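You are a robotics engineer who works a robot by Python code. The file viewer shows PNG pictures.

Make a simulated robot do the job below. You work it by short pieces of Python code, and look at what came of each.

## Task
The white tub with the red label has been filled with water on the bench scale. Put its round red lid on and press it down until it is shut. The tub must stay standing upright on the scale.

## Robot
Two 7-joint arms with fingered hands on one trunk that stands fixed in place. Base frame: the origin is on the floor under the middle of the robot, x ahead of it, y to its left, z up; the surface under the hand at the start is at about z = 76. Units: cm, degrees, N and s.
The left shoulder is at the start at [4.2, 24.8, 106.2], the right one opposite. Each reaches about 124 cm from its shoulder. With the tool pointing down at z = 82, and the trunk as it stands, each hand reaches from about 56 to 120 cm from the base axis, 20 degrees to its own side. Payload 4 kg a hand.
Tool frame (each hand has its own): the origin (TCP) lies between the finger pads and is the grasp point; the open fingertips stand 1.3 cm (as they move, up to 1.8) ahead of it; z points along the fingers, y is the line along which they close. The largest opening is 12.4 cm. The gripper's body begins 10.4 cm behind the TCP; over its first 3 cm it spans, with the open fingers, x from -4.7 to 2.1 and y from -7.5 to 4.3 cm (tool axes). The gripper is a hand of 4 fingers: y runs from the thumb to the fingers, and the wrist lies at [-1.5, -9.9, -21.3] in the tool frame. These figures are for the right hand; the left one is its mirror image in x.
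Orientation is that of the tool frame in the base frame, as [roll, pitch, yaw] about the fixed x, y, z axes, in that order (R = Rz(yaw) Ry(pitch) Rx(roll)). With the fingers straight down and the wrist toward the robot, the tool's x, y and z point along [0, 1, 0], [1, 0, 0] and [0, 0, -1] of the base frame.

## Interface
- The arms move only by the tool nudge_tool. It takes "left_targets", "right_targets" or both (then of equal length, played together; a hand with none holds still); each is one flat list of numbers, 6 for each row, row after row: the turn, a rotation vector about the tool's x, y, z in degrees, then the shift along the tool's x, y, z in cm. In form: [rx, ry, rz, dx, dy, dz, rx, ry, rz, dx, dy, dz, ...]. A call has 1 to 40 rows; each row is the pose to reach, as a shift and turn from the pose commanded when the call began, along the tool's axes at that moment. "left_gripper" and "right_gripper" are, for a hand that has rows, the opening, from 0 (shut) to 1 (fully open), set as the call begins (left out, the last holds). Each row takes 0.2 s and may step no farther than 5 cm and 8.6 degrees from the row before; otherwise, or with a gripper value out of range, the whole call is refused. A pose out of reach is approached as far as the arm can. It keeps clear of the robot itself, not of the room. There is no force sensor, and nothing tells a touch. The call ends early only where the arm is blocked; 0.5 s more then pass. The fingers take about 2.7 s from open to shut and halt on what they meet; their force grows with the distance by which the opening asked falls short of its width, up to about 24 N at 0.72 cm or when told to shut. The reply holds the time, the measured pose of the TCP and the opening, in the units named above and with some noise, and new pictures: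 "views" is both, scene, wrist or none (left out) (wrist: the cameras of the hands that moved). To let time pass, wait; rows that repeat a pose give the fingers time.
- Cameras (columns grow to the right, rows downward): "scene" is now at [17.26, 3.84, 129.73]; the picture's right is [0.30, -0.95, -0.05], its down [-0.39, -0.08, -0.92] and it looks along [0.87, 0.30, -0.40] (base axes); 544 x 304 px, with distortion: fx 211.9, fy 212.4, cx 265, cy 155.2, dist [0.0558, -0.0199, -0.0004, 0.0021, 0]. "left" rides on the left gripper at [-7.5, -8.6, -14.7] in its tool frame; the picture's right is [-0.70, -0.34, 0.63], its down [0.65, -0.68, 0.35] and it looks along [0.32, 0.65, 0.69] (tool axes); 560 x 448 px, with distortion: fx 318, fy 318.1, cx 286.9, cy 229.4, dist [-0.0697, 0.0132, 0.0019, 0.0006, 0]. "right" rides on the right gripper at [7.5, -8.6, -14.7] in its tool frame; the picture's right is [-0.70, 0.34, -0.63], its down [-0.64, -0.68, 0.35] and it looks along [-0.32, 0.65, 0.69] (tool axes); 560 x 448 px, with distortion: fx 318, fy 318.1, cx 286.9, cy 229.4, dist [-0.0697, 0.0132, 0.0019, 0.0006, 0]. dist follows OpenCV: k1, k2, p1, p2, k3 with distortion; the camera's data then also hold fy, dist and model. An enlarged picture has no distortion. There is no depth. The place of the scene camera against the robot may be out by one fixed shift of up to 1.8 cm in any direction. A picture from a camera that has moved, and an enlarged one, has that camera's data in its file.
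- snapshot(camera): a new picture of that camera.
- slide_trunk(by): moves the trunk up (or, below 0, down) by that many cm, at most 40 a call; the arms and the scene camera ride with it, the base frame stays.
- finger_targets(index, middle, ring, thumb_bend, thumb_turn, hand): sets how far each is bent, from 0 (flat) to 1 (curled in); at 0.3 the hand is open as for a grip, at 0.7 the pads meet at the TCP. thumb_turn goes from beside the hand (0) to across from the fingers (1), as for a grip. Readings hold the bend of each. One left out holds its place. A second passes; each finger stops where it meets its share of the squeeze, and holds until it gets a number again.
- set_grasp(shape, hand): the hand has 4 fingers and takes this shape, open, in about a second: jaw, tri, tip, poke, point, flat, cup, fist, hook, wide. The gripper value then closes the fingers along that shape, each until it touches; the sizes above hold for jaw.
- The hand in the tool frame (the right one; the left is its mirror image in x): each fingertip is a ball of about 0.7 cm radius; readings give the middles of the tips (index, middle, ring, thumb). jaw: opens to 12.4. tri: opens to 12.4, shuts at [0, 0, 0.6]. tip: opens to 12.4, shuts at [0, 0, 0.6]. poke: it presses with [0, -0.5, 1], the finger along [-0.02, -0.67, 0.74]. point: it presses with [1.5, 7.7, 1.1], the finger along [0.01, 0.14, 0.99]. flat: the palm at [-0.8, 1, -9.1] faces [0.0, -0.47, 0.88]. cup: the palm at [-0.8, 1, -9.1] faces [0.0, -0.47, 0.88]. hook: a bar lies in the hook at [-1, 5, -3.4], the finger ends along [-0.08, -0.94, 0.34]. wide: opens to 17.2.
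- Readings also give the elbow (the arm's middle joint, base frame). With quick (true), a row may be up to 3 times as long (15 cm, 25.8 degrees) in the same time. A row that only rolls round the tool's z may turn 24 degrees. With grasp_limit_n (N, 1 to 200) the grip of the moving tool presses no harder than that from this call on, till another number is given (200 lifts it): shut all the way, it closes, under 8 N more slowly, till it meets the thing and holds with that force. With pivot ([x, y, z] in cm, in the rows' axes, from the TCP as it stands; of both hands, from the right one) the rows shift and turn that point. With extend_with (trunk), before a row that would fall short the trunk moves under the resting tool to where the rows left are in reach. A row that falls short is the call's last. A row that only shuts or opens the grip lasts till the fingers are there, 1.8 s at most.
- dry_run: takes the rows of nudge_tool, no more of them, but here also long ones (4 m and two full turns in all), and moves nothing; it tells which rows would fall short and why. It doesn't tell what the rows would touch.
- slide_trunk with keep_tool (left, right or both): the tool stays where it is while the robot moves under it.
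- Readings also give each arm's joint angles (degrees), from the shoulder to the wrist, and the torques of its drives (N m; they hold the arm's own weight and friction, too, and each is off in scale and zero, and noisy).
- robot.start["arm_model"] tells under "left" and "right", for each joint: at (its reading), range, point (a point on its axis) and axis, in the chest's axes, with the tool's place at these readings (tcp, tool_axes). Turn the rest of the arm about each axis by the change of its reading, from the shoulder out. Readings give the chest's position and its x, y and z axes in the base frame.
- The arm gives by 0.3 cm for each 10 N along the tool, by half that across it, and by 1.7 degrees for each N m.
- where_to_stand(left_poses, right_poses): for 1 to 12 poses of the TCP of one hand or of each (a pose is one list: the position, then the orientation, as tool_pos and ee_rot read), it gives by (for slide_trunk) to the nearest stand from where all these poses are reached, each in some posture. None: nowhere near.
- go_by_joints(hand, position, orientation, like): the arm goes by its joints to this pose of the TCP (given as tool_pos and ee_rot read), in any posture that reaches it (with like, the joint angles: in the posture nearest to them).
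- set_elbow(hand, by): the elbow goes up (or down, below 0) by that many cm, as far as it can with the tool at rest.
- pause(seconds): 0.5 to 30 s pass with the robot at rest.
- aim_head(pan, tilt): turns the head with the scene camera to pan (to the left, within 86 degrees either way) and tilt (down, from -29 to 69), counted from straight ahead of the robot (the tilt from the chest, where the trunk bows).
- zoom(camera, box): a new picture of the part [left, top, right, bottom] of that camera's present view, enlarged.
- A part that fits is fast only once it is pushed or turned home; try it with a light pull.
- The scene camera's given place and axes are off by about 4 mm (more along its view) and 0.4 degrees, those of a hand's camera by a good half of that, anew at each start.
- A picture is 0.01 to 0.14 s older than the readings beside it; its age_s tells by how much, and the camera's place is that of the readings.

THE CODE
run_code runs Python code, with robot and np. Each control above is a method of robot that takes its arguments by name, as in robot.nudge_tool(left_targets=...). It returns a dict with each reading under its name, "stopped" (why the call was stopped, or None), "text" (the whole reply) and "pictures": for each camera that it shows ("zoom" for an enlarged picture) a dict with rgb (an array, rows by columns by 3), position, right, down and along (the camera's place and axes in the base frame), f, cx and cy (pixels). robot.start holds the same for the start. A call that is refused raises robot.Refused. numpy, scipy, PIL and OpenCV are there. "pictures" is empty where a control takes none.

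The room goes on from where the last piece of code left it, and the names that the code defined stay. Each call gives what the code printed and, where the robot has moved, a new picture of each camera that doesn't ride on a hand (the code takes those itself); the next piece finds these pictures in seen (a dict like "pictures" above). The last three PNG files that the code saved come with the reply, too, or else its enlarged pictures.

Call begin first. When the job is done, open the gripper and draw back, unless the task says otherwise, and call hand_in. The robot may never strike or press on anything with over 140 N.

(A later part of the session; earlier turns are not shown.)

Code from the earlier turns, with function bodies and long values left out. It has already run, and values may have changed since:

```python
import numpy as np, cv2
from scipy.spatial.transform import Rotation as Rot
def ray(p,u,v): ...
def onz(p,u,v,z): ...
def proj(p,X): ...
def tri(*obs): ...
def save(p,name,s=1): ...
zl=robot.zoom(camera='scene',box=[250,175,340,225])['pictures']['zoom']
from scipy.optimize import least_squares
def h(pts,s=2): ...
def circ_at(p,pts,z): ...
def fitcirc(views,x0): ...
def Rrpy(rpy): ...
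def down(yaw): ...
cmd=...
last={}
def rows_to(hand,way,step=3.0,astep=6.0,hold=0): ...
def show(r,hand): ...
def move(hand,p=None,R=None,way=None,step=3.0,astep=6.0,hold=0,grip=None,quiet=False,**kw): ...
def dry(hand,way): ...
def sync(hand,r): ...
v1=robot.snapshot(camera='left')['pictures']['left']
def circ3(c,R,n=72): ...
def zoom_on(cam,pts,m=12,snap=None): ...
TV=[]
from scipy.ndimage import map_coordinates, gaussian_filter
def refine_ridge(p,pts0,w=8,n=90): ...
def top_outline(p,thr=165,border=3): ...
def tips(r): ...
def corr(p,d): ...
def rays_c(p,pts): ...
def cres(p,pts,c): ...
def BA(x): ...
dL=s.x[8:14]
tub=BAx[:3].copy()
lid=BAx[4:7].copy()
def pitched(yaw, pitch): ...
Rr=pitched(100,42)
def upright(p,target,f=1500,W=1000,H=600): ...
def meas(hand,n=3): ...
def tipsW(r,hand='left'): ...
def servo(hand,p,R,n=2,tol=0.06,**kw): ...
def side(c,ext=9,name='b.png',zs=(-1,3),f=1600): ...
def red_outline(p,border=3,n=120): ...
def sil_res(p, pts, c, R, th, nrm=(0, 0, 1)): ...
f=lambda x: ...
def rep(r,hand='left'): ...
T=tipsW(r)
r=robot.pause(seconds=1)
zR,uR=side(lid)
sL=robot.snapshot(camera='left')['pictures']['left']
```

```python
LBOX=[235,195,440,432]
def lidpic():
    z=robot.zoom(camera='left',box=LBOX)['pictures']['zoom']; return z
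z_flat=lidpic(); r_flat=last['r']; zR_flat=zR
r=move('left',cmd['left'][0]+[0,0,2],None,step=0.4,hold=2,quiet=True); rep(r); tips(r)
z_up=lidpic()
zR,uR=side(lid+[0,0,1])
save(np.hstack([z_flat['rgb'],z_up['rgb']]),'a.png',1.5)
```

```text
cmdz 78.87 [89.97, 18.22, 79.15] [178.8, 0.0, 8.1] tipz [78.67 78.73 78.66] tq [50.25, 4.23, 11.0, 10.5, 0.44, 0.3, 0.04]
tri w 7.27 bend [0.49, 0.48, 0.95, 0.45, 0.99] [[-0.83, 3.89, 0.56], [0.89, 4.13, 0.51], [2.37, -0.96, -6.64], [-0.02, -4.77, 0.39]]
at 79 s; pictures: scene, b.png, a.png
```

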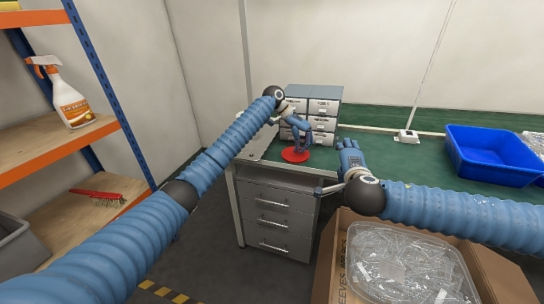

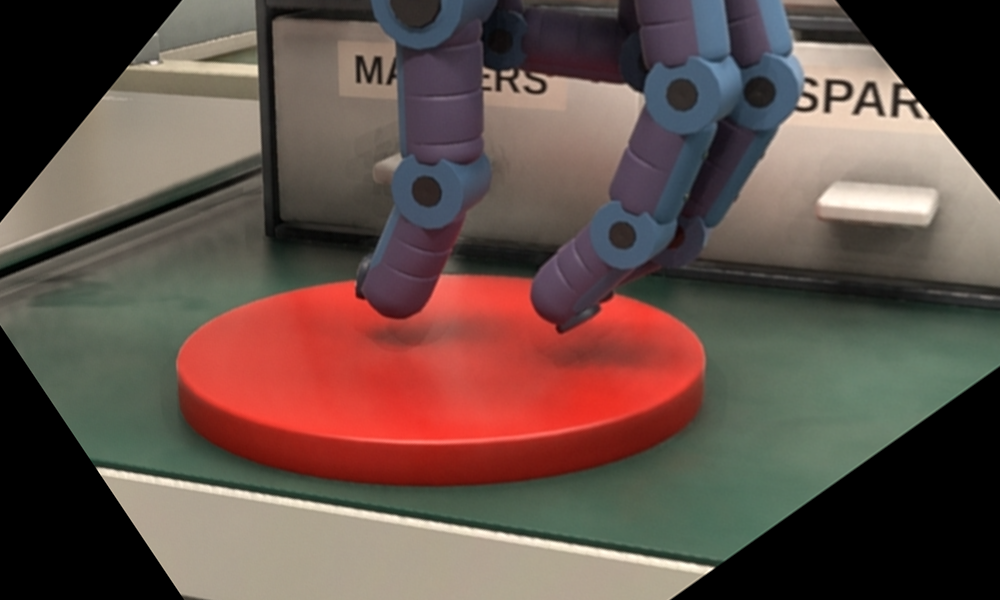

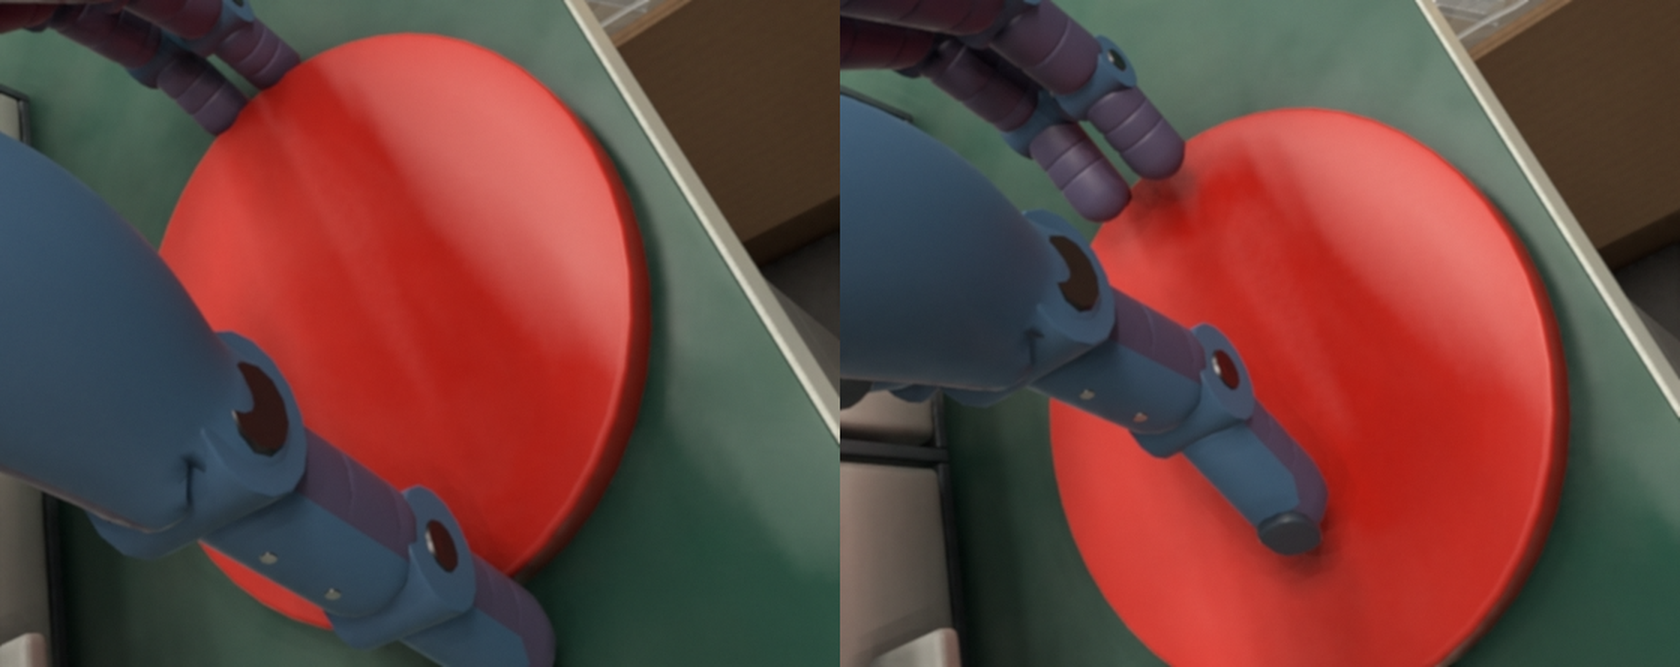

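```python
r=move('left',cmd['left'][0]+[0,0.6,2.5],None,step=1,hold=1,quiet=True)
r=move('left',grip=1,hold=3,quiet=True); rep(r); tips(r)
r=robot.finger_targets(index=0.27,middle=0.27,thumb_bend=0.26,hand='left'); last['r']=r; tips(r)
def lid_left(guess):
    s_,zc=zoom_on('left',circ3(guess,5.9),m=10)
    oc=red_outline(zc); x=np.array(guess,float)
    for fs in (0.3,0.1,0.03):
        s=least_squares(lambda x: sil_res(corr(zc,dL),oc,x,5.84,1.0),x,loss='cauchy',f_scale=fs); x=s.x
    print('left',s.x,np.median(abs(s.fun))); return s.x,zc
def lid_right(zR,guess):
    oR=red_outline(zR); x=np.array(guess,float)
    for fs in (0.3,0.1,0.03):
        s=least_squares(lambda x: sil_res(zR,oR,x,5.84,1.03),x,loss='cauchy',f_scale=fs); x=s.x
    print('right',s.x,np.median(abs(s.fun))); return s.x
lid2,zc=lid_left(lid+[0,1.4,0])
zR,uR=side(lid2+[0,0,1.5],ext=9.5,zs=(-3,4),f=1400)
lid_right(zR,lid2); lid_right(zR_flat,lid)
# close-up of the thumb
T=tipsW(r)
s_,zth=zoom_on('right',np.vstack([circ3(T[3]+[0,0,dz],2.2) for dz in (-1,5)]),m=2)
save(upright(zth,T[3]+[0,0,2],f=3000,W=600,H=700),'a.png')
```

```text
cmdz 81.37 [89.79, 18.81, 81.75] [178.8, 0.0, 8.1] tipz [81.34 81.45 81.52] tq [50.82, 3.87, 10.32, 8.94, 0.42, 0.27, -0.05]
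tri w 12.38 bend [0.3, 0.3, 0.95, 0.3, 0.98] [[-0.88, 6.87, 0.55], [0.86, 6.94, 0.45], [2.32, -1.08, -6.68], [-0.02, -6.85, 0.09]]
fingers w 12.97 bend [0.27, 0.27, 0.95, 0.31, 0.98] [[-0.89, 7.49, 0.29], [0.95, 7.59, 0.55], [2.32, -1.08, -6.68], [-0.01, -6.99, 0.14]]
left [89.7  19.93 77.5 ] 0.01596492837252317
right [90.34 19.87 77.24] 0.028846727303584174
right [90.48 18.61 77.22] 0.037275117645942935
at 84 s; pictures: scene, b.png, a.png
```

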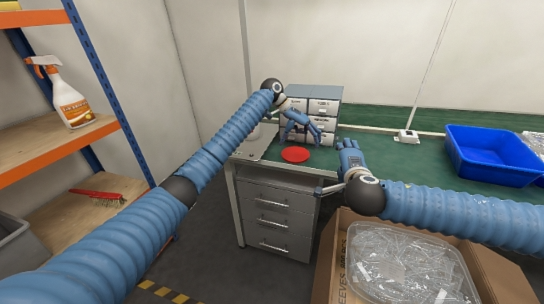

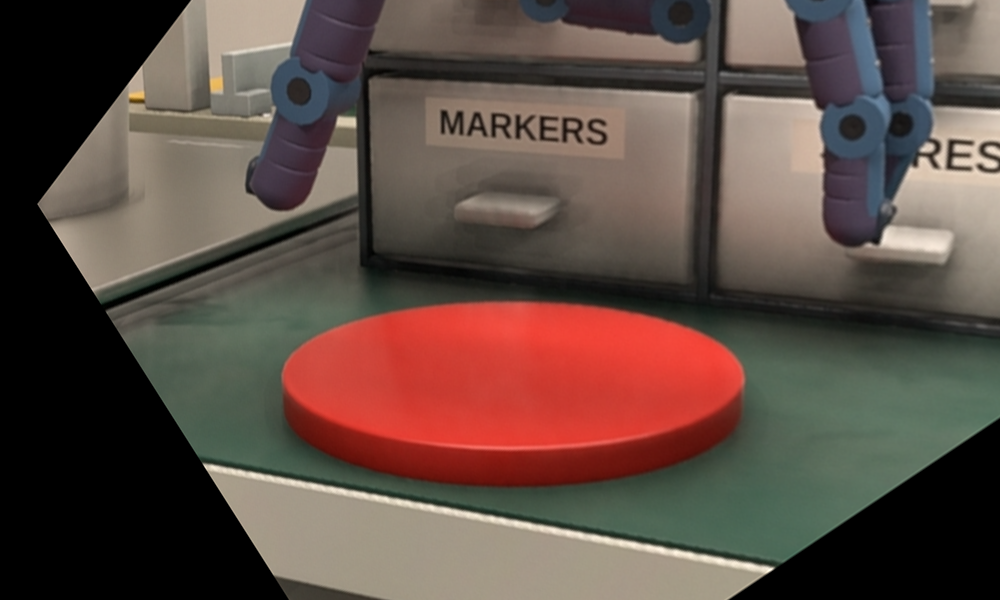

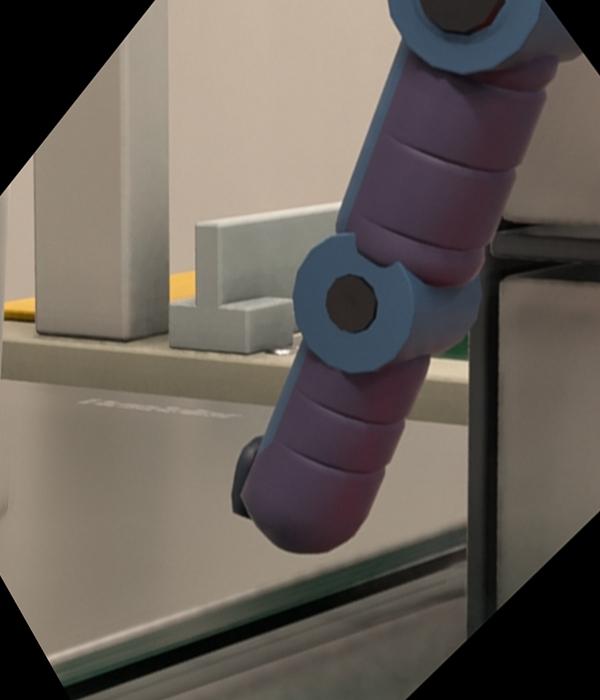

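```python
pg=np.array([89.72,19.85,78.6])
d=pg-np.array(last['r']['left_tool_pos'])
r=move('left',cmd['left'][0]+[d[0],d[1],0],None,hold=1,quiet=True); rep(r)
r=move('left',cmd['left'][0]+[0,0,d[2]],None,step=0.8,hold=1,quiet=True); rep(r)
r=move('left',grip=1,hold=2,quiet=True); rep(r); tips(r)
r=move('left',cmd['left'][0]+[0,0,77.3-r['left_tool_pos'][2]],None,step=0.3,hold=1,quiet=True); rep(r)
for k in range(7):
    r=move('left',cmd['left'][0]+[0,0,-0.1],None,hold=1,quiet=True); rep(r)
    if r['left_joint torques'][0]<47.8: break
tips(r)
zR,uR=side(lid2)
```

```text
cmdz 81.37 [89.9, 19.92, 81.57] [178.8, -0.1, 8.1] tipz [81.44 81.18 81.3 ] tq [50.9, 3.89, 10.45, 10.36, 0.4, 0.28, 0.02]
cmdz 78.22 [89.91, 19.98, 78.43] [178.9, 0.0, 8.1] tipz [78.28 78.03 78.2 ] tq [49.8, 5.48, 10.63, 10.11, 0.45, 0.36, 0.11]
cmdz 78.22 [89.9, 20.0, 78.44] [178.8, 0.0, 8.1] tipz [78.13 78.21 78.23] tq [51.11, 4.57, 9.92, 9.77, 0.41, 0.31, 0.04]
tri w 11.68 bend [0.3, 0.3, 0.95, 0.32, 0.98] [[-0.82, 6.95, 0.46], [0.83, 6.82, 0.37], [2.32, -1.08, -6.68], [0.06, -6.86, 0.07]]
cmdz 77.08 [90.08, 19.92, 77.33] [178.8, 0.0, 8.1] tipz [77.02 77.1  77.12] tq [49.95, 4.31, 10.45, 10.87, 0.37, 0.39, -0.02]
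cmdz 76.98 [89.92, 19.8, 77.22] [178.8, 0.0, 8.1] tipz [76.91 76.99 77.01] tq [50.31, 4.98, 10.78, 9.88, 0.46, 0.51, -0.06]
cmdz 76.88 [89.85, 19.94, 77.03] [178.8, 0.0, 8.1] tipz [76.72 76.8  76.82] tq [50.02, 4.77, 11.15, 10.46, 0.43, 0.36, 0.03]
cmdz 76.78 [89.86, 19.93, 76.98] [178.7, -0.3, 8.2] tipz [76.67 76.77 76.75] tq [48.13, 4.61, 10.41, 9.74, 0.24, 0.28, -0.11]
cmdz 76.68 [89.84, 19.97, 76.99] [178.6, -0.3, 8.2] tipz [76.7  76.7  76.75] tq [47.51, 5.55, 9.25, 9.64, 0.3, 0.25, -0.08]
tri w 11.73 bend [0.3, 0.3, 0.95, 0.32, 0.98] [[-0.82, 6.95, 0.46], [0.98, 6.95, 0.47], [2.32, -1.08, -6.68], [0.06, -6.86, 0.07]]
at 93 s; pictures: scene, b.png
```

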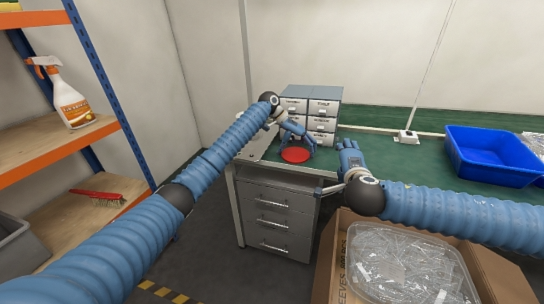

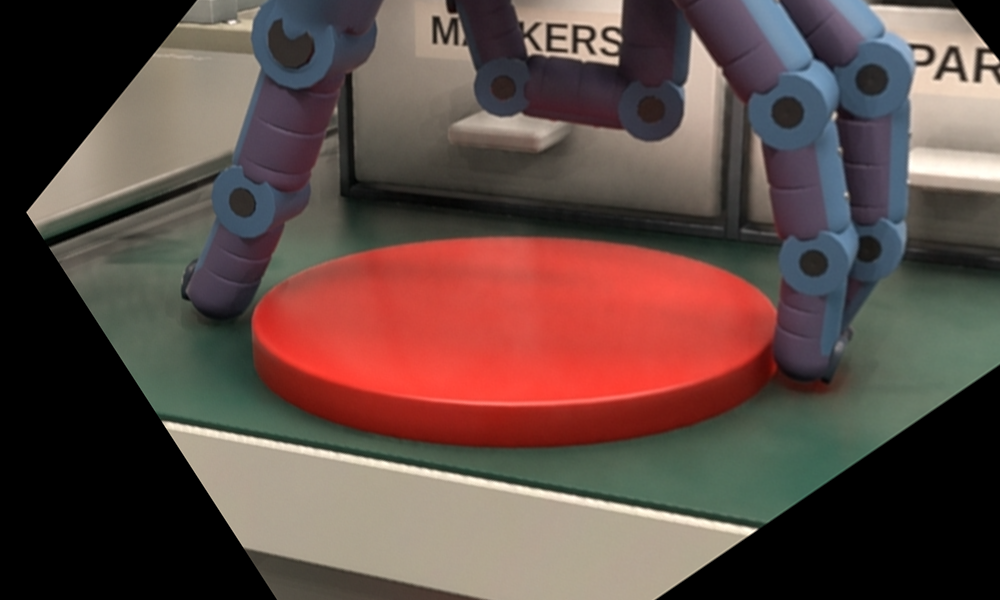

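```python
r=move('left',cmd['left'][0]+[-0.05,0,0.17],None,hold=1,quiet=True); rep(r)
r=move('left',grip=0.8,hold=3,quiet=True,grasp_limit_n=3); rep(r); tips(r)
r=robot.pause(seconds=1); last['r']=r; rep(r); tips(r)
ims=[]
zR,uR=side(lid2); ims.append(uR['rgb'][170:480,150:900])
for k in range(3):
    r=move('left',cmd['left'][0]+[0,0,0.2],None,hold=1,quiet=True); rep(r); tips(r)
    zR,uR=side(lid2); ims.append(uR['rgb'][170:480,150:900])
save(np.vstack([np.hstack(ims[:2]),np.hstack(ims[2:])]),'b.png')
```

```text
cmdz 76.85 [89.86, 19.91, 76.99] [178.8, -0.1, 8.1] tipz [76.67 76.74 76.78] tq [50.58, 5.04, 10.8, 10.22, 0.41, 0.18, 0.01]
cmdz 76.85 [89.83, 20.06, 77.18] [179.1, -0.3, 8.1] tipz [76.81 76.74 76.61] tq [47.71, 4.34, 9.78, 8.72, 0.37, 0.3, -0.11]
tri w 11.72 bend [0.3, 0.3, 0.99, 0.32, 0.99] [[-0.88, 6.77, 0.47], [0.97, 6.91, 0.55], [2.45, -0.84, -7.39], [-0.06, -6.01, 0.48]]
cmdz 76.85 [89.84, 20.06, 77.19] [179.1, -0.3, 8.1] tipz [76.82 76.75 76.62] tq [48.01, 4.54, 10.27, 9.52, 0.39, 0.24, 0.02]
tri w 11.72 bend [0.3, 0.3, 0.99, 0.32, 0.99] [[-0.88, 6.77, 0.47], [0.97, 6.91, 0.55], [2.45, -0.84, -7.39], [-0.06, -6.01, 0.48]]
cmdz 77.05 [89.79, 19.87, 77.25] [179.0, -0.2, 8.1] tipz [76.87 77.   76.66] tq [49.11, 4.92, 10.81, 10.12, 0.62, 0.4, 0.06]
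tri w 11.72 bend [0.3, 0.3, 0.99, 0.32, 0.99] [[-0.78, 6.91, 0.5], [0.86, 6.96, 0.37], [2.45, -0.84, -7.39], [-0.06, -6.01, 0.48]]
cmdz 77.25 [89.87, 19.88, 77.58] [178.9, -0.2, 8.1] tipz [77.21 77.35 76.98] tq [50.33, 5.1, 11.0, 10.84, 0.54, 0.31, 0.07]
tri w 11.72 bend [0.3, 0.3, 0.99, 0.32, 0.99] [[-0.78, 6.91, 0.5], [0.86, 6.96, 0.37], [2.45, -0.84, -7.39], [-0.06, -6.01, 0.48]]
cmdz 77.45 [89.82, 19.81, 77.7] [178.8, -0.2, 8.1] tipz [77.34 77.48 77.09] tq [50.43, 4.92, 10.62, 9.81, 0.57, 0.19, 0.0]
tri w 11.72 bend [0.3, 0.3, 0.99, 0.32, 0.99] [[-0.78, 6.91, 0.5], [0.86, 6.96, 0.37], [2.45, -0.84, -7.39], [-0.06, -6.01, 0.48]]
at 100 s; pictures: scene, b.png
```

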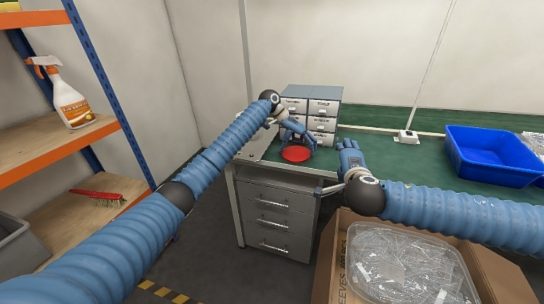

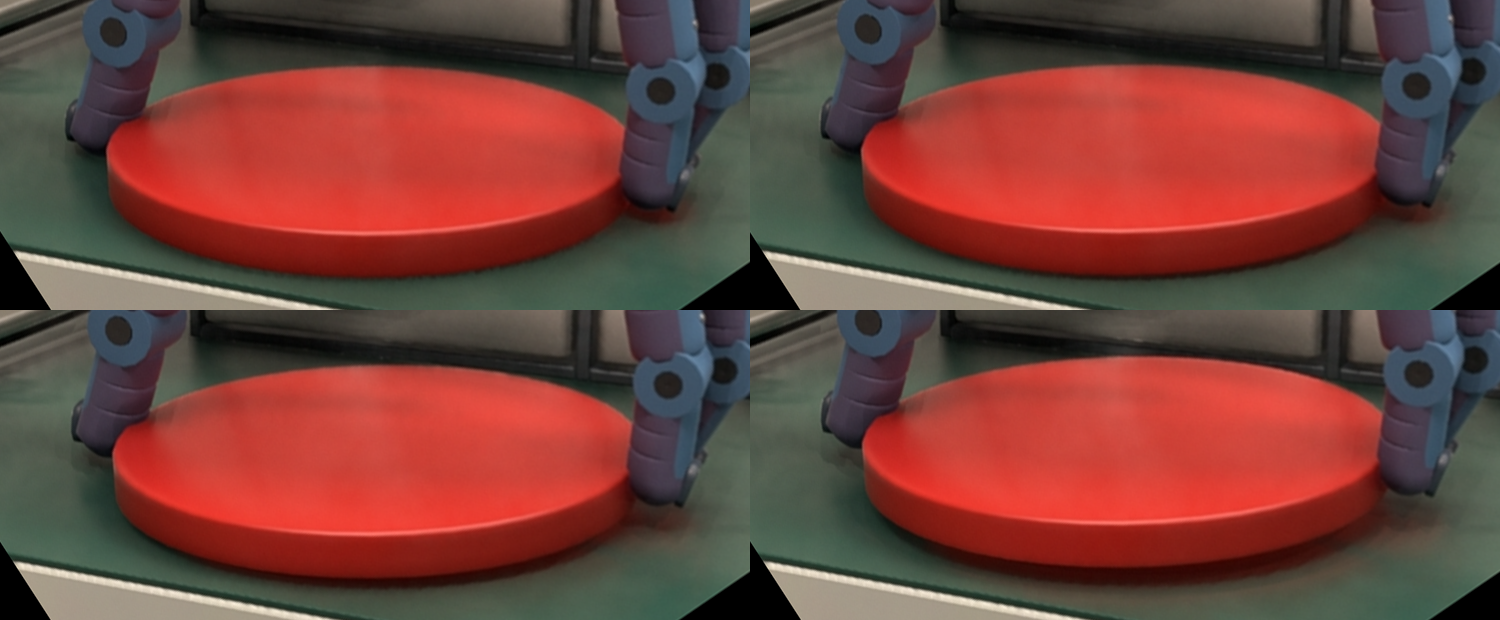

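```python
z_a=lidpic()
r=move('left',cmd['left'][0]+[0,0,0.8],None,step=0.2,hold=1,quiet=True); rep(r); tips(r)
zR,uR=side(lid2+[0,0,.5]); ims=[uR['rgb'][150:480,150:900]]
r=robot.pause(seconds=8); last['r']=r; rep(r); tips(r)
z_b=lidpic()
zR,uR=side(lid2+[0,0,.5]); ims.append(uR['rgb'][150:480,150:900])
save(np.hstack(ims),'b.png')
save(np.hstack([z_a['rgb'],z_b['rgb']]),'a.png',1.4)
def redmask(p):
    im=p['rgb'].astype(float); return ((im[...,0]-im[...,1])/(im.sum(2)+20)>0.12)
def cen(p):
    m=redmask(p); v,u=np.nonzero(m); return np.array([u.mean(),v.mean(),m.sum()])
print(cen(z_a),cen(z_b))
```

```text
cmdz 78.25 [89.86, 19.85, 78.47] [178.8, -0.2, 8.1] tipz [78.11 78.25 77.86] tq [51.1, 4.11, 10.18, 9.89, 0.54, 0.28, -0.02]
tri w 11.72 bend [0.3, 0.3, 0.99, 0.32, 0.99] [[-0.78, 6.91, 0.5], [0.86, 6.96, 0.37], [2.45, -0.84, -7.39], [-0.06, -6.01, 0.48]]
cmdz 78.25 [89.86, 19.84, 78.47] [178.8, -0.1, 8.1] tipz [78.11 78.25 77.9 ] tq [50.71, 4.36, 10.82, 10.31, 0.39, 0.32, 0.1]
tri w 11.71 bend [0.3, 0.3, 0.99, 0.32, 0.99] [[-0.78, 6.91, 0.5], [0.86, 6.96, 0.37], [2.45, -0.84, -7.39], [0.01, -5.9, 0.45]]
[  271.56   167.52 82075.  ] [  272.11   167.61 82052.  ]
at 109 s; pictures: scene, b.png, a.png
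```

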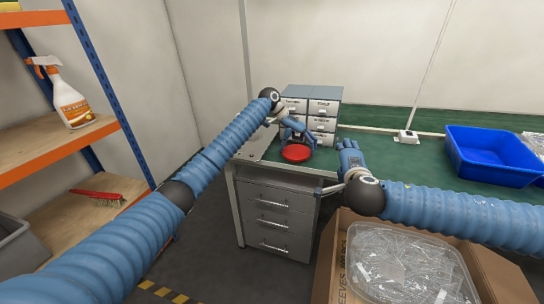

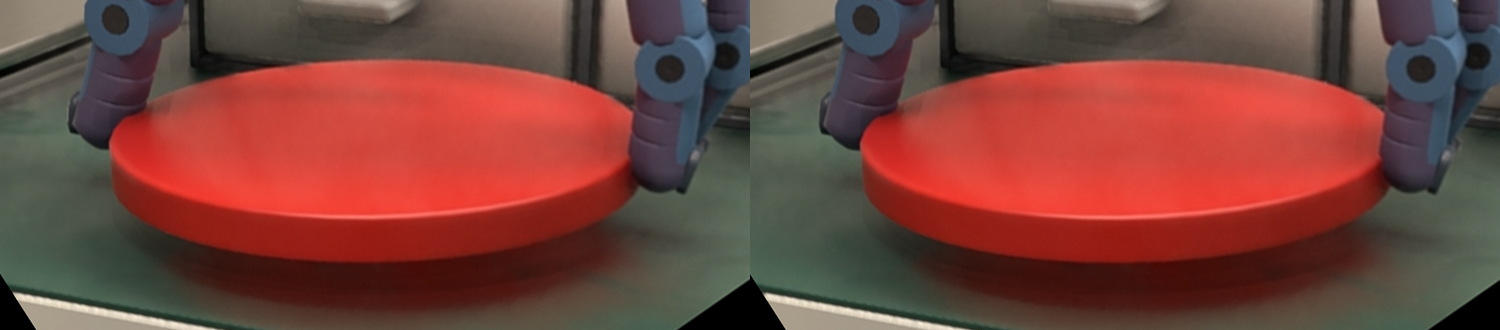

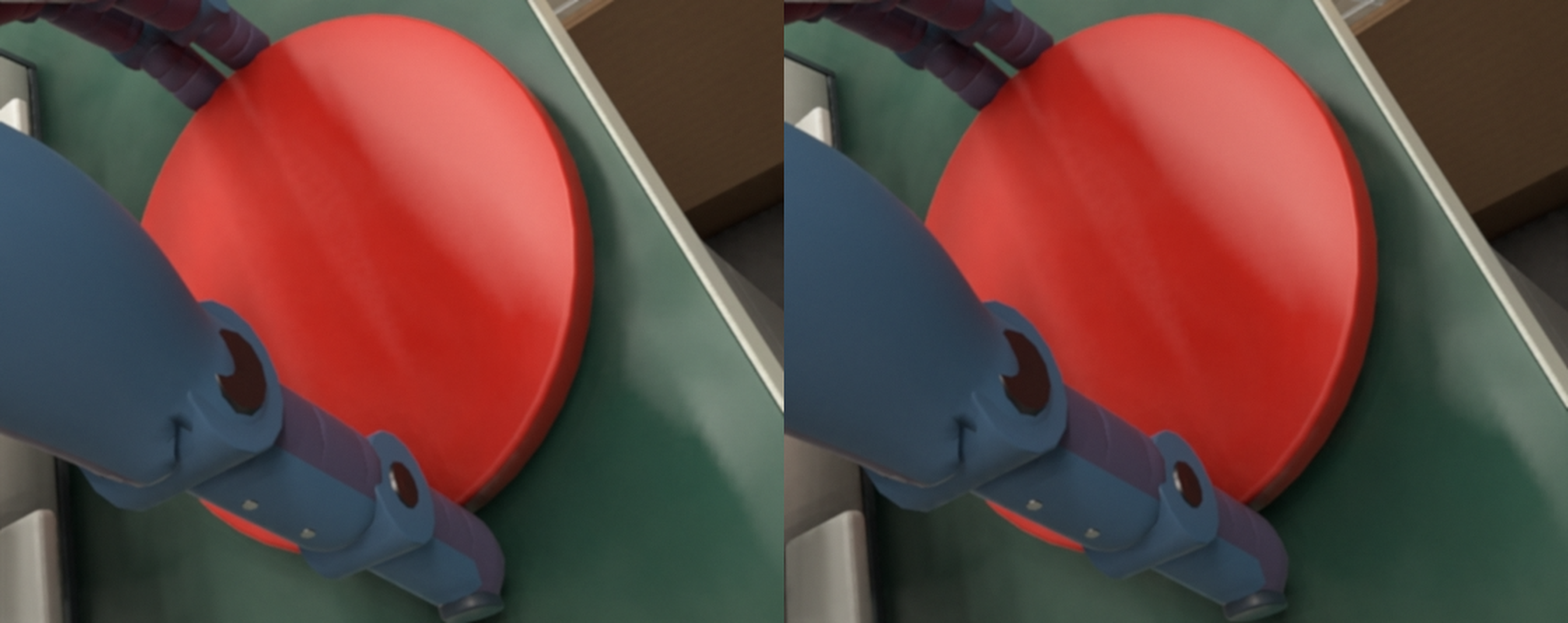

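```python
print('post',tri((v1,300,162),(TV[1][0],347,197)))
Rc=cmd['left'][1]
Rz=lambda a: Rot.from_euler('z',a,degrees=True)
for dy in (0,15,30):
    dry('left',[([89,20,95],None),([89,44,95],Rz(dy)*Rc),([97.8,44.1,95],None),([97.8,44.1,89],None)])
r=move('left',way=[([89.1,19.9,80.5],None),([89.1,20,95],None)],step=0.8,hold=1); tips(r)
z_c=lidpic(); print(cen(z_c)); save(z_c,'a.png',1.5)
```

```text
post (array([115.23,  51.05,  82.48]), [np.float64(0.2201388515343073), np.float64(0.22013885153431942)])
every row is in reach
left fingertips at the last pose, as now bent (base frame): [[97.9, 37.2, 89.0], [99.6, 37.4, 89.1], [100.0, 45.5, 96.7], [96.9, 49.9, 88.7]]
every row is in reach
left fingertips at the last pose, as now bent (base frame): [[99.7, 37.4, 89.0], [101.3, 38.1, 89.1], [99.5, 46.0, 96.7], [95.4, 49.5, 88.7]]
every row is in reach
left fingertips at the last pose, as now bent (base frame): [[101.4, 38.2, 89.0], [102.7, 39.2, 89.1], [99.0, 46.4, 96.7], [94.1, 48.8, 88.7]]
t 114.1 stopped None left [89.12, 20.01, 95.26] [178.8, -0.1, 8.1] w 11.71 elbow [49.99, 44.65, 91.51]
  err [0.02 0.01 0.26]
tri w 11.71 bend [0.3, 0.3, 0.99, 0.32, 0.99] [[-0.78, 6.91, 0.5], [0.86, 6.96, 0.37], [2.45, -0.84, -7.39], [0.01, -5.9, 0.45]]
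[  272.     168.73 79998.  ]
at 114 s; pictures: scene, a.png
```

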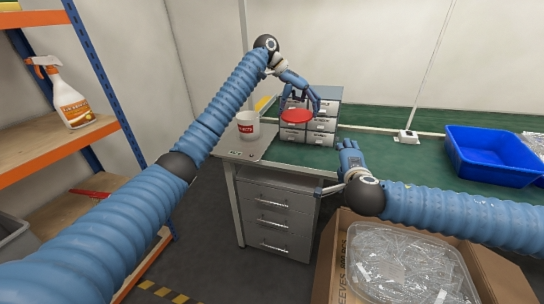

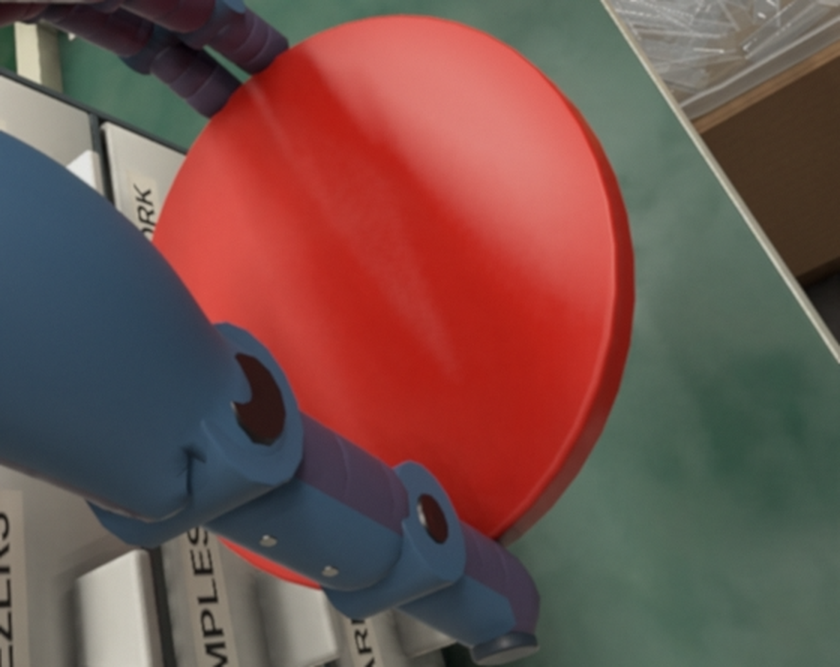

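```python
Rc2=Rz(12)*Rc
r=move('left',way=[([89.1,36,95],Rz(6)*Rc),([97.6,44.4,94.5],Rc2)],step=0.9,hold=1); tips(r)
z_d=lidpic(); save(z_d,'a.png',1.5)
Rr2=Rz(24)*Rr
camp=np.array([62,12,91.0]); pr2=camp-Rr2.apply([7.5,-8.6,-14.7]); print(pr2, pr2+Rr2.apply([0,9,1]), pr2+Rr2.apply([0,-7.7,1]))
dry('right',[(pr2,Rr2)])
```

```text
t 120.8 stopped None left [97.6, 44.45, 94.85] [178.7, -0.1, 19.7] w 11.71 elbow [49.89, 49.15, 100.24]
  err [0.   0.05 0.35]
tri w 11.71 bend [0.3, 0.3, 0.99, 0.32, 0.99] [[-0.78, 6.91, 0.5], [0.86, 6.96, 0.37], [2.45, -0.84, -7.39], [0.01, -5.9, 0.45]]
[79.65 14.86 85.83] [85.75 18.97 91.11] [75.46 12.03 79.93]
every row is in reach
right fingertips at the last pose, as now bent (base frame): [[83.6, 18.6, 89.9], [84.5, 17.2, 89.9], [85.3, 15.7, 90.4], [75.3, 12.0, 81.0]]
at 121 s; pictures: scene, a.png
```

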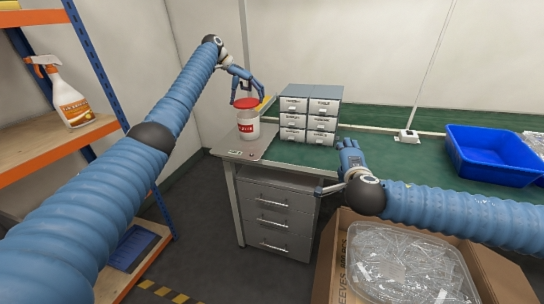

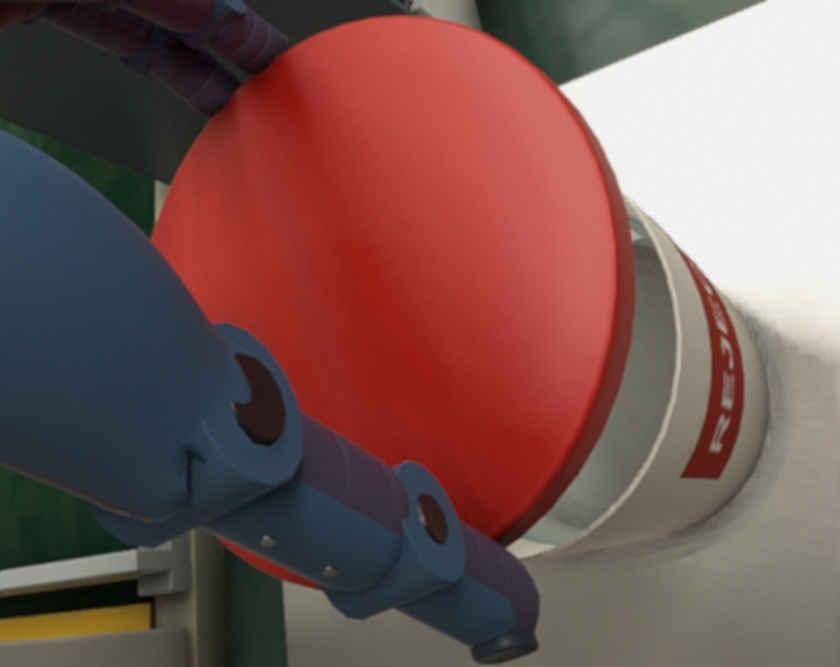

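```python
r=move('right',pr2,Rr2,step=1.5,astep=3,hold=1); show(r,'left')
zR,uR=side(tub+[0,0,1.5],ext=8,zs=(-5,6),f=2400)
sR=robot.snapshot(camera='right')['pictures']['right']; save(sR,'a.png',1.5)
robot.aim_head(pan=25,tilt=15)
s_,zS=zoom_on('scene',np.vstack([circ3(tub+[2,1,dz],8) for dz in (-4,8)]),m=2)
uS=upright(zS,tub+[2,0.8,2],f=4500); save(uS,'c.png')
```

```text
t 123.3 stopped None right [79.6, 14.93, 85.63] [138.3, 0.4, 124.0] w 12.38 elbow [51.48, -45.65, 99.35]
  err [-0.05  0.07 -0.2 ]
t 123.3 stopped None left [97.6, 44.47, 94.81] [178.8, -0.1, 19.8] w 11.71 elbow [49.89, 49.15, 100.24]
at 124 s; pictures: scene, b.png, a.png, c.png
```

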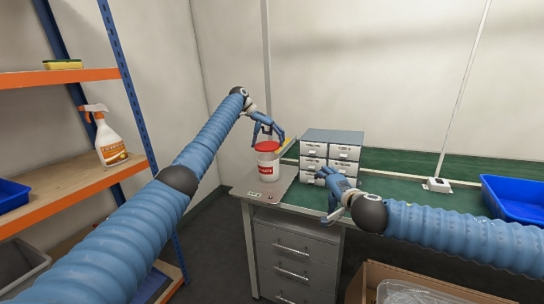

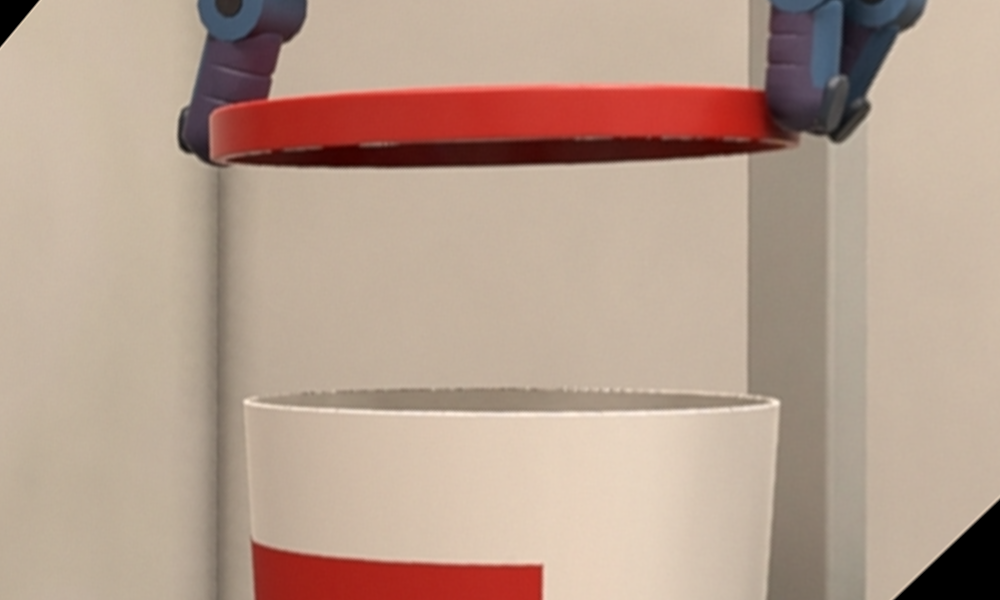

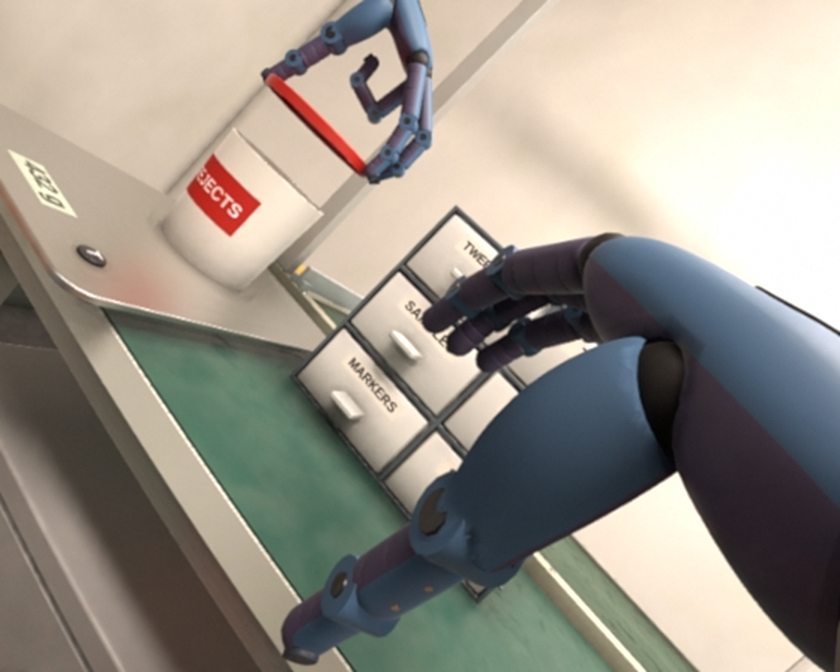

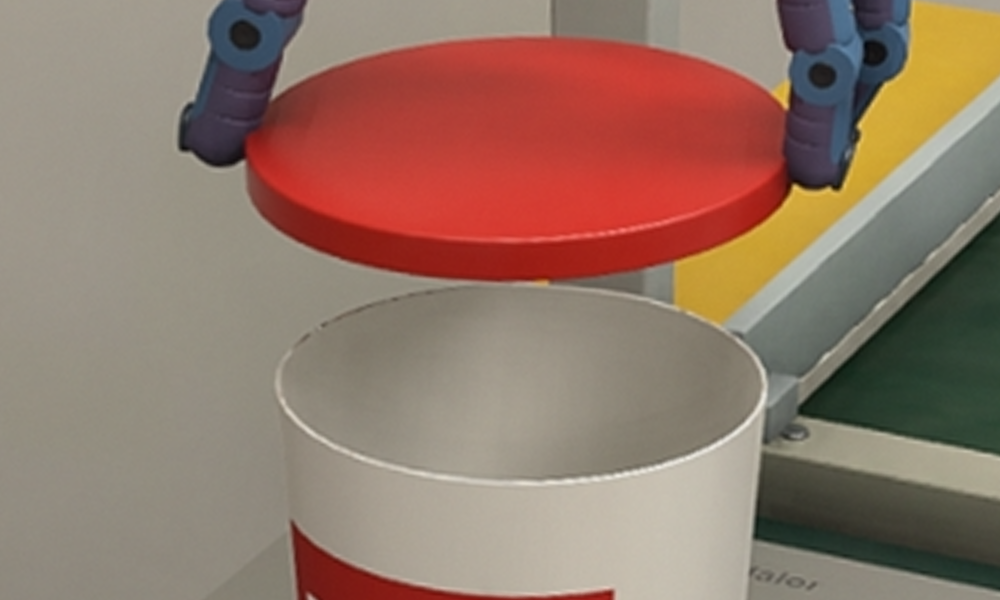

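```python
def hull_res(p,pts,c,R,th,n):
    # signed pixel distance (scaled to cm) of pts from the projected silhouette of a disc
    n=np.array(n,float); n/=np.linalg.norm(n); a=np.cross(n,[1,0,0]); a/=np.linalg.norm(a); b=np.cross(n,a)
    t=np.linspace(0,2*np.pi,180,endpoint=False); ring=R*(np.outer(np.cos(t),a)+np.outer(np.sin(t),b))+c
    X=np.vstack([ring,ring-th*n])-p['position']
    uv=np.c_[X@p['right'],X@p['down']]/(X@p['along'])[:,None]*p['f']+[p['cx'],p['cy']]
    ang=np.linspace(0,2*np.pi,720,endpoint=False); N=np.c_[np.cos(ang),np.sin(ang)]
    sup=(uv@N.T).max(0)
    d=(pts@N.T-sup).max(1)
    return d/p['f']*((c-p['position'])@p['along'])
def red_out2(p,n=150,thr=0.2):
    im=p['rgb'].astype(float); red=gaussian_filter((im[...,0]-im[...,1]),0.7)/(gaussian_filter(im.sum(2),0.7)+20)
    m=(red>thr).astype(np.uint8)
    k,lab,st,_=cv2.connectedComponentsWithStats(m)
    return lab,st
def outline_near(p,c,n=200,thr=0.2):
    lab,st=red_out2(p,thr=thr); u,v=proj(p,c)[0]
    best=None
    for i in range(1,len(st)):
        if st[i,4]<500: continue
        vv,uu=np.nonzero(lab==i); d=np.hypot(uu.mean()-u,vv.mean()-v)
        if best is None or d<best[0]: best=(d,i)
    m=(lab==best[1]).astype(np.uint8)
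    cs,_=cv2.findContours(m,cv2.RETR_EXTERNAL,cv2.CHAIN_APPROX_NONE)
    cc=max(cs,key=cv2.contourArea)[:,0].astype(float); H,W=m.shape
    cc=cc[(cc[:,0]>3)&(cc[:,0]<W-4)&(cc[:,1]>3)&(cc[:,1]<H-4)]
    return cc[::max(1,len(cc)//n)]
def fit_lid(p,c0,free_n=True,n0=(0,0),th=1.03,R=5.84):
    o=outline_near(p,c0); x=np.r_[c0,n0] if free_n else np.array(c0,float)
    f=(lambda x: hull_res(p,o,x[:3],R,th,[x[3],x[4],1])) if free_n else (lambda x: hull_res(p,o,x,R,th,[n0[0],n0[1],1]))
    for fs in (0.2,0.06,0.02):
        s=least_squares(f,x,loss='cauchy',f_scale=fs,x_scale=[1,1,1,.1,.1][:len(x)],diff_step=None); x=s.x
    return x,np.median(abs(s.fun))
c0=np.array([97.75,44.0,94.8])
z_d=lidpic()
for nm,p in (('R',uR),('S',uS),('L',corr(z_d,dL))):
    x,m=fit_lid(p,c0+([2,.8,0] if nm=='S' else 0)); print(nm,x[:3],'tilt deg',np.degrees(x[3:]),m)
x,m=fit_lid(corr(z_flat,dL),np.array([89.85,18.6,77.5])); print('L flat',x[:3],np.degrees(x[3:]),m)
x,m=fit_lid(zR_flat,np.array([90.4,18.6,77.2])); print('R flat',x[:3],np.degrees(x[3:]),m)
x,m=fit_lid(zl,np.array([91.6,18.2,77.6])); print('S flat',x[:3],np.degrees(x[3:]),m)
```

```text
R [99.43 45.74 94.87] tilt deg [-2.01  0.14] 0.008221643190397952
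S [99.38 44.25 95.52] tilt deg [-1.04  0.71] 0.010113867218781915
L [97.51 44.1  94.98] tilt deg [-1.03  2.31] 0.02466903730756802
L flat [89.82 18.54 77.38] [-0.52  0.32] 0.014733340312435464
R flat [90.63 18.66 77.14] [0.08 0.18] 0.011034034345451384
S flat [91.06 18.11 78.12] [ 0.48 -0.2 ] 0.016284430480240072
at 124 s; pictures: 175_zoom.png
```

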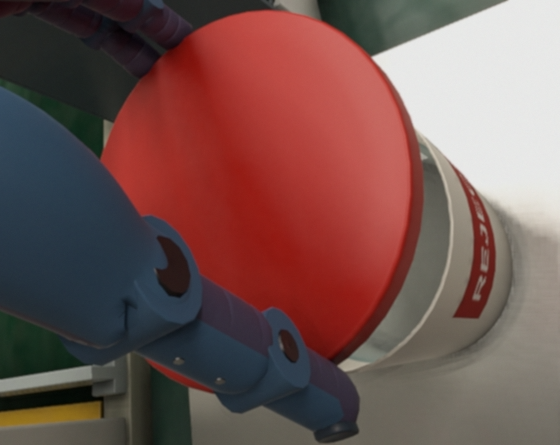

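```python
def ring(c,R,n,N=720):
    n=np.array(n,float); n/=np.linalg.norm(n); a=np.cross(n,[1,0,0]); a/=np.linalg.norm(a); b=np.cross(n,a)
    t=np.linspace(0,2*np.pi,N,endpoint=False); return R*(np.outer(np.cos(t),a)+np.outer(np.sin(t),b))+c
def pj(p,X):
    X=X-p['position']; return np.c_[X@p['right'],X@p['down']]/(X@p['along'])[:,None]*p['f']+[p['cx'],p['cy']]
def arc_v(p,c,R,n,us,near):
    X=ring(c,R,n); uv=pj(p,X); i0=uv[:,0].argmin(); X=np.roll(X,-i0,0); uv=np.roll(uv,-i0,0); i1=uv[:,0].argmax()
    A=(X[:i1+1],uv[:i1+1]); B=(X[i1:][::-1],uv[i1:][::-1])
    dA=np.linalg.norm(A[0]-p['position'],axis=1).mean(); dB=np.linalg.norm(B[0]-p['position'],axis=1).mean()
    S=A if (dA<dB)==near else B
    return np.interp(us,S[1][:,0],S[1][:,1])
im=gaussian_filter(uR['rgb'].astype(float),(0.7,2,0))
us=np.arange(290,750,20); E=[]
for u in us:
    g=np.gradient(im[60:200,u,1]); rr=np.gradient(im[60:200,u,0])
    t=g[:55].argmin(); fb=g.argmax(); nb=t+30+rr[t+30:fb-2].argmin()
    E.append((t+60,nb+60,fb+60))
E=np.array(E); print(E.T)
def f(x):
    n=np.array([x[3],x[4],1]);n/=np.linalg.norm(n); c=x[:3]
    uv=pj(uR,ring(c-0.5*n,5.84,n))
    return np.r_[arc_v(uR,c,5.84,n,us,True)-E[:,0],arc_v(uR,c-x[5]*n,5.84,n,us,True)-E[:,1],arc_v(uR,c-x[5]*n,5.84,n,us,False)-E[:,2],3*(uv[:,0].min()-210),3*(uv[:,0].max()-800)]
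s=least_squares(f,np.r_[c0,0,0,1.03],loss='soft_l1'); print(s.x[:3],np.degrees(s.x[3:5]),s.x[5],np.std(s.fun))
# rim in the same view
us2=np.arange(290,750,20); V=[]
for u in us2:
    col=im[395:430,u].mean(1); V.append(395+np.gradient(col).argmax())
print(V)
def g_(x):
    n=[x[3],x[4],1]; uv=pj(uR,ring(x[:3],5.38,n))
    return np.r_[arc_v(uR,x[:3],5.25,n,us2,True)-V,3*(uv[:,0].min()-244),3*(uv[:,0].max()-780),3*(arc_v(uR,x[:3],5.38,n,[512],False)-388)]
s2=least_squares(g_,np.r_[tub,0,0],loss='soft_l1'); print(s2.x[:3],np.degrees(s2.x[3:5]),np.std(s2.fun))
save(uR['rgb'][60:200,170:880],'a.png',2.2)
```

```text
[[ 98  96  95  93  92  91  89  88  91  86  90  89  87  89  88  88  88  88
   87  86  87  87  88]
 [151 149 146 144 146 145 143 142 142 141 141 140 139 139 138 139 138 136
  137 139 138 137 140]
 [166 167 167 167 167 168 167 167 166 166 166 165 164 164 164 163 162 161
  160 159 157 156 155]]
[97.66 43.92 94.6 ] [-1.68  0.37] 0.9179713305529488 1.0120952779082373
[np.int64(405), np.int64(407), np.int64(408), np.int64(409), np.int64(409), np.int64(410), np.int64(410), np.int64(411), np.int64(411), np.int64(411), np.int64(411), np.int64(412), np.int64(412), np.int64(412), np.int64(411), np.int64(411), np.int64(411), np.int64(411), np.int64(410), np.int64(409), np.int64(409), np.int64(408), np.int64(407)]
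[98.23 44.22 88.78] [-0.02 -0.19] 0.3070335031336489
at 124 s; pictures: a.png
```

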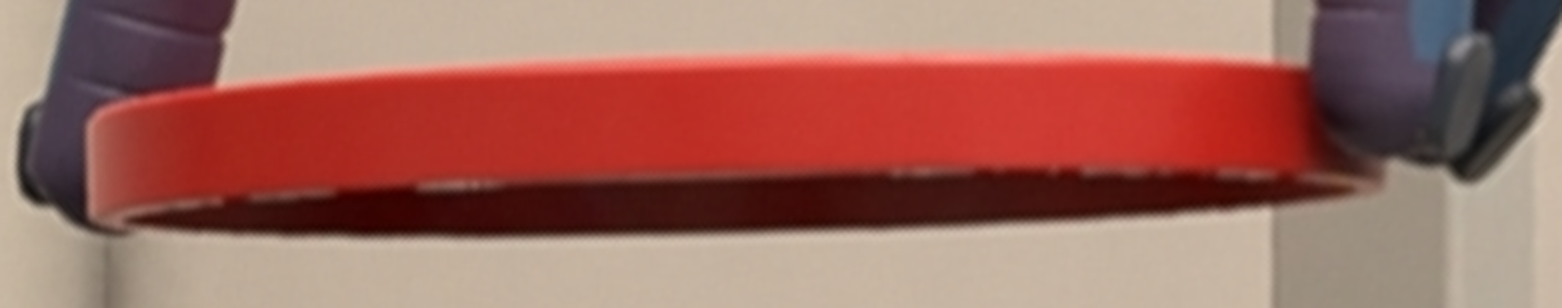

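```python
dR=Rot.from_rotvec([0.55,1.66,0],degrees=True)
r=move('left',cmd['left'][0]+[0.2,0,0],dR*cmd['left'][1],astep=0.6,hold=1); tips(r)
zR,uR=side(tub+[0,0,1.5],ext=8,zs=(-5,6),f=2400)
zw=robot.zoom(camera='left',box=[250,195,480,425])['pictures']['zoom']; save(zw,'a.png',2)
pm,Rm=meas('left',4); print(pm,Rm.as_euler('xyz',degrees=True))
```

```text
t 126.1 stopped None left [97.77, 44.37, 94.75] [179.9, 1.5, 20.0] w 11.71 elbow [50.77, 48.35, 101.11]
  err [-0.03 -0.03  0.25]
tri w 11.71 bend [0.3, 0.3, 0.99, 0.32, 0.99] [[-0.78, 6.91, 0.5], [0.86, 6.96, 0.37], [2.45, -0.84, -7.39], [0.01, -5.9, 0.45]]
[97.77 44.37 94.78] [179.9   1.5  20. ]
at 128 s; pictures: scene, b.png, a.png
```

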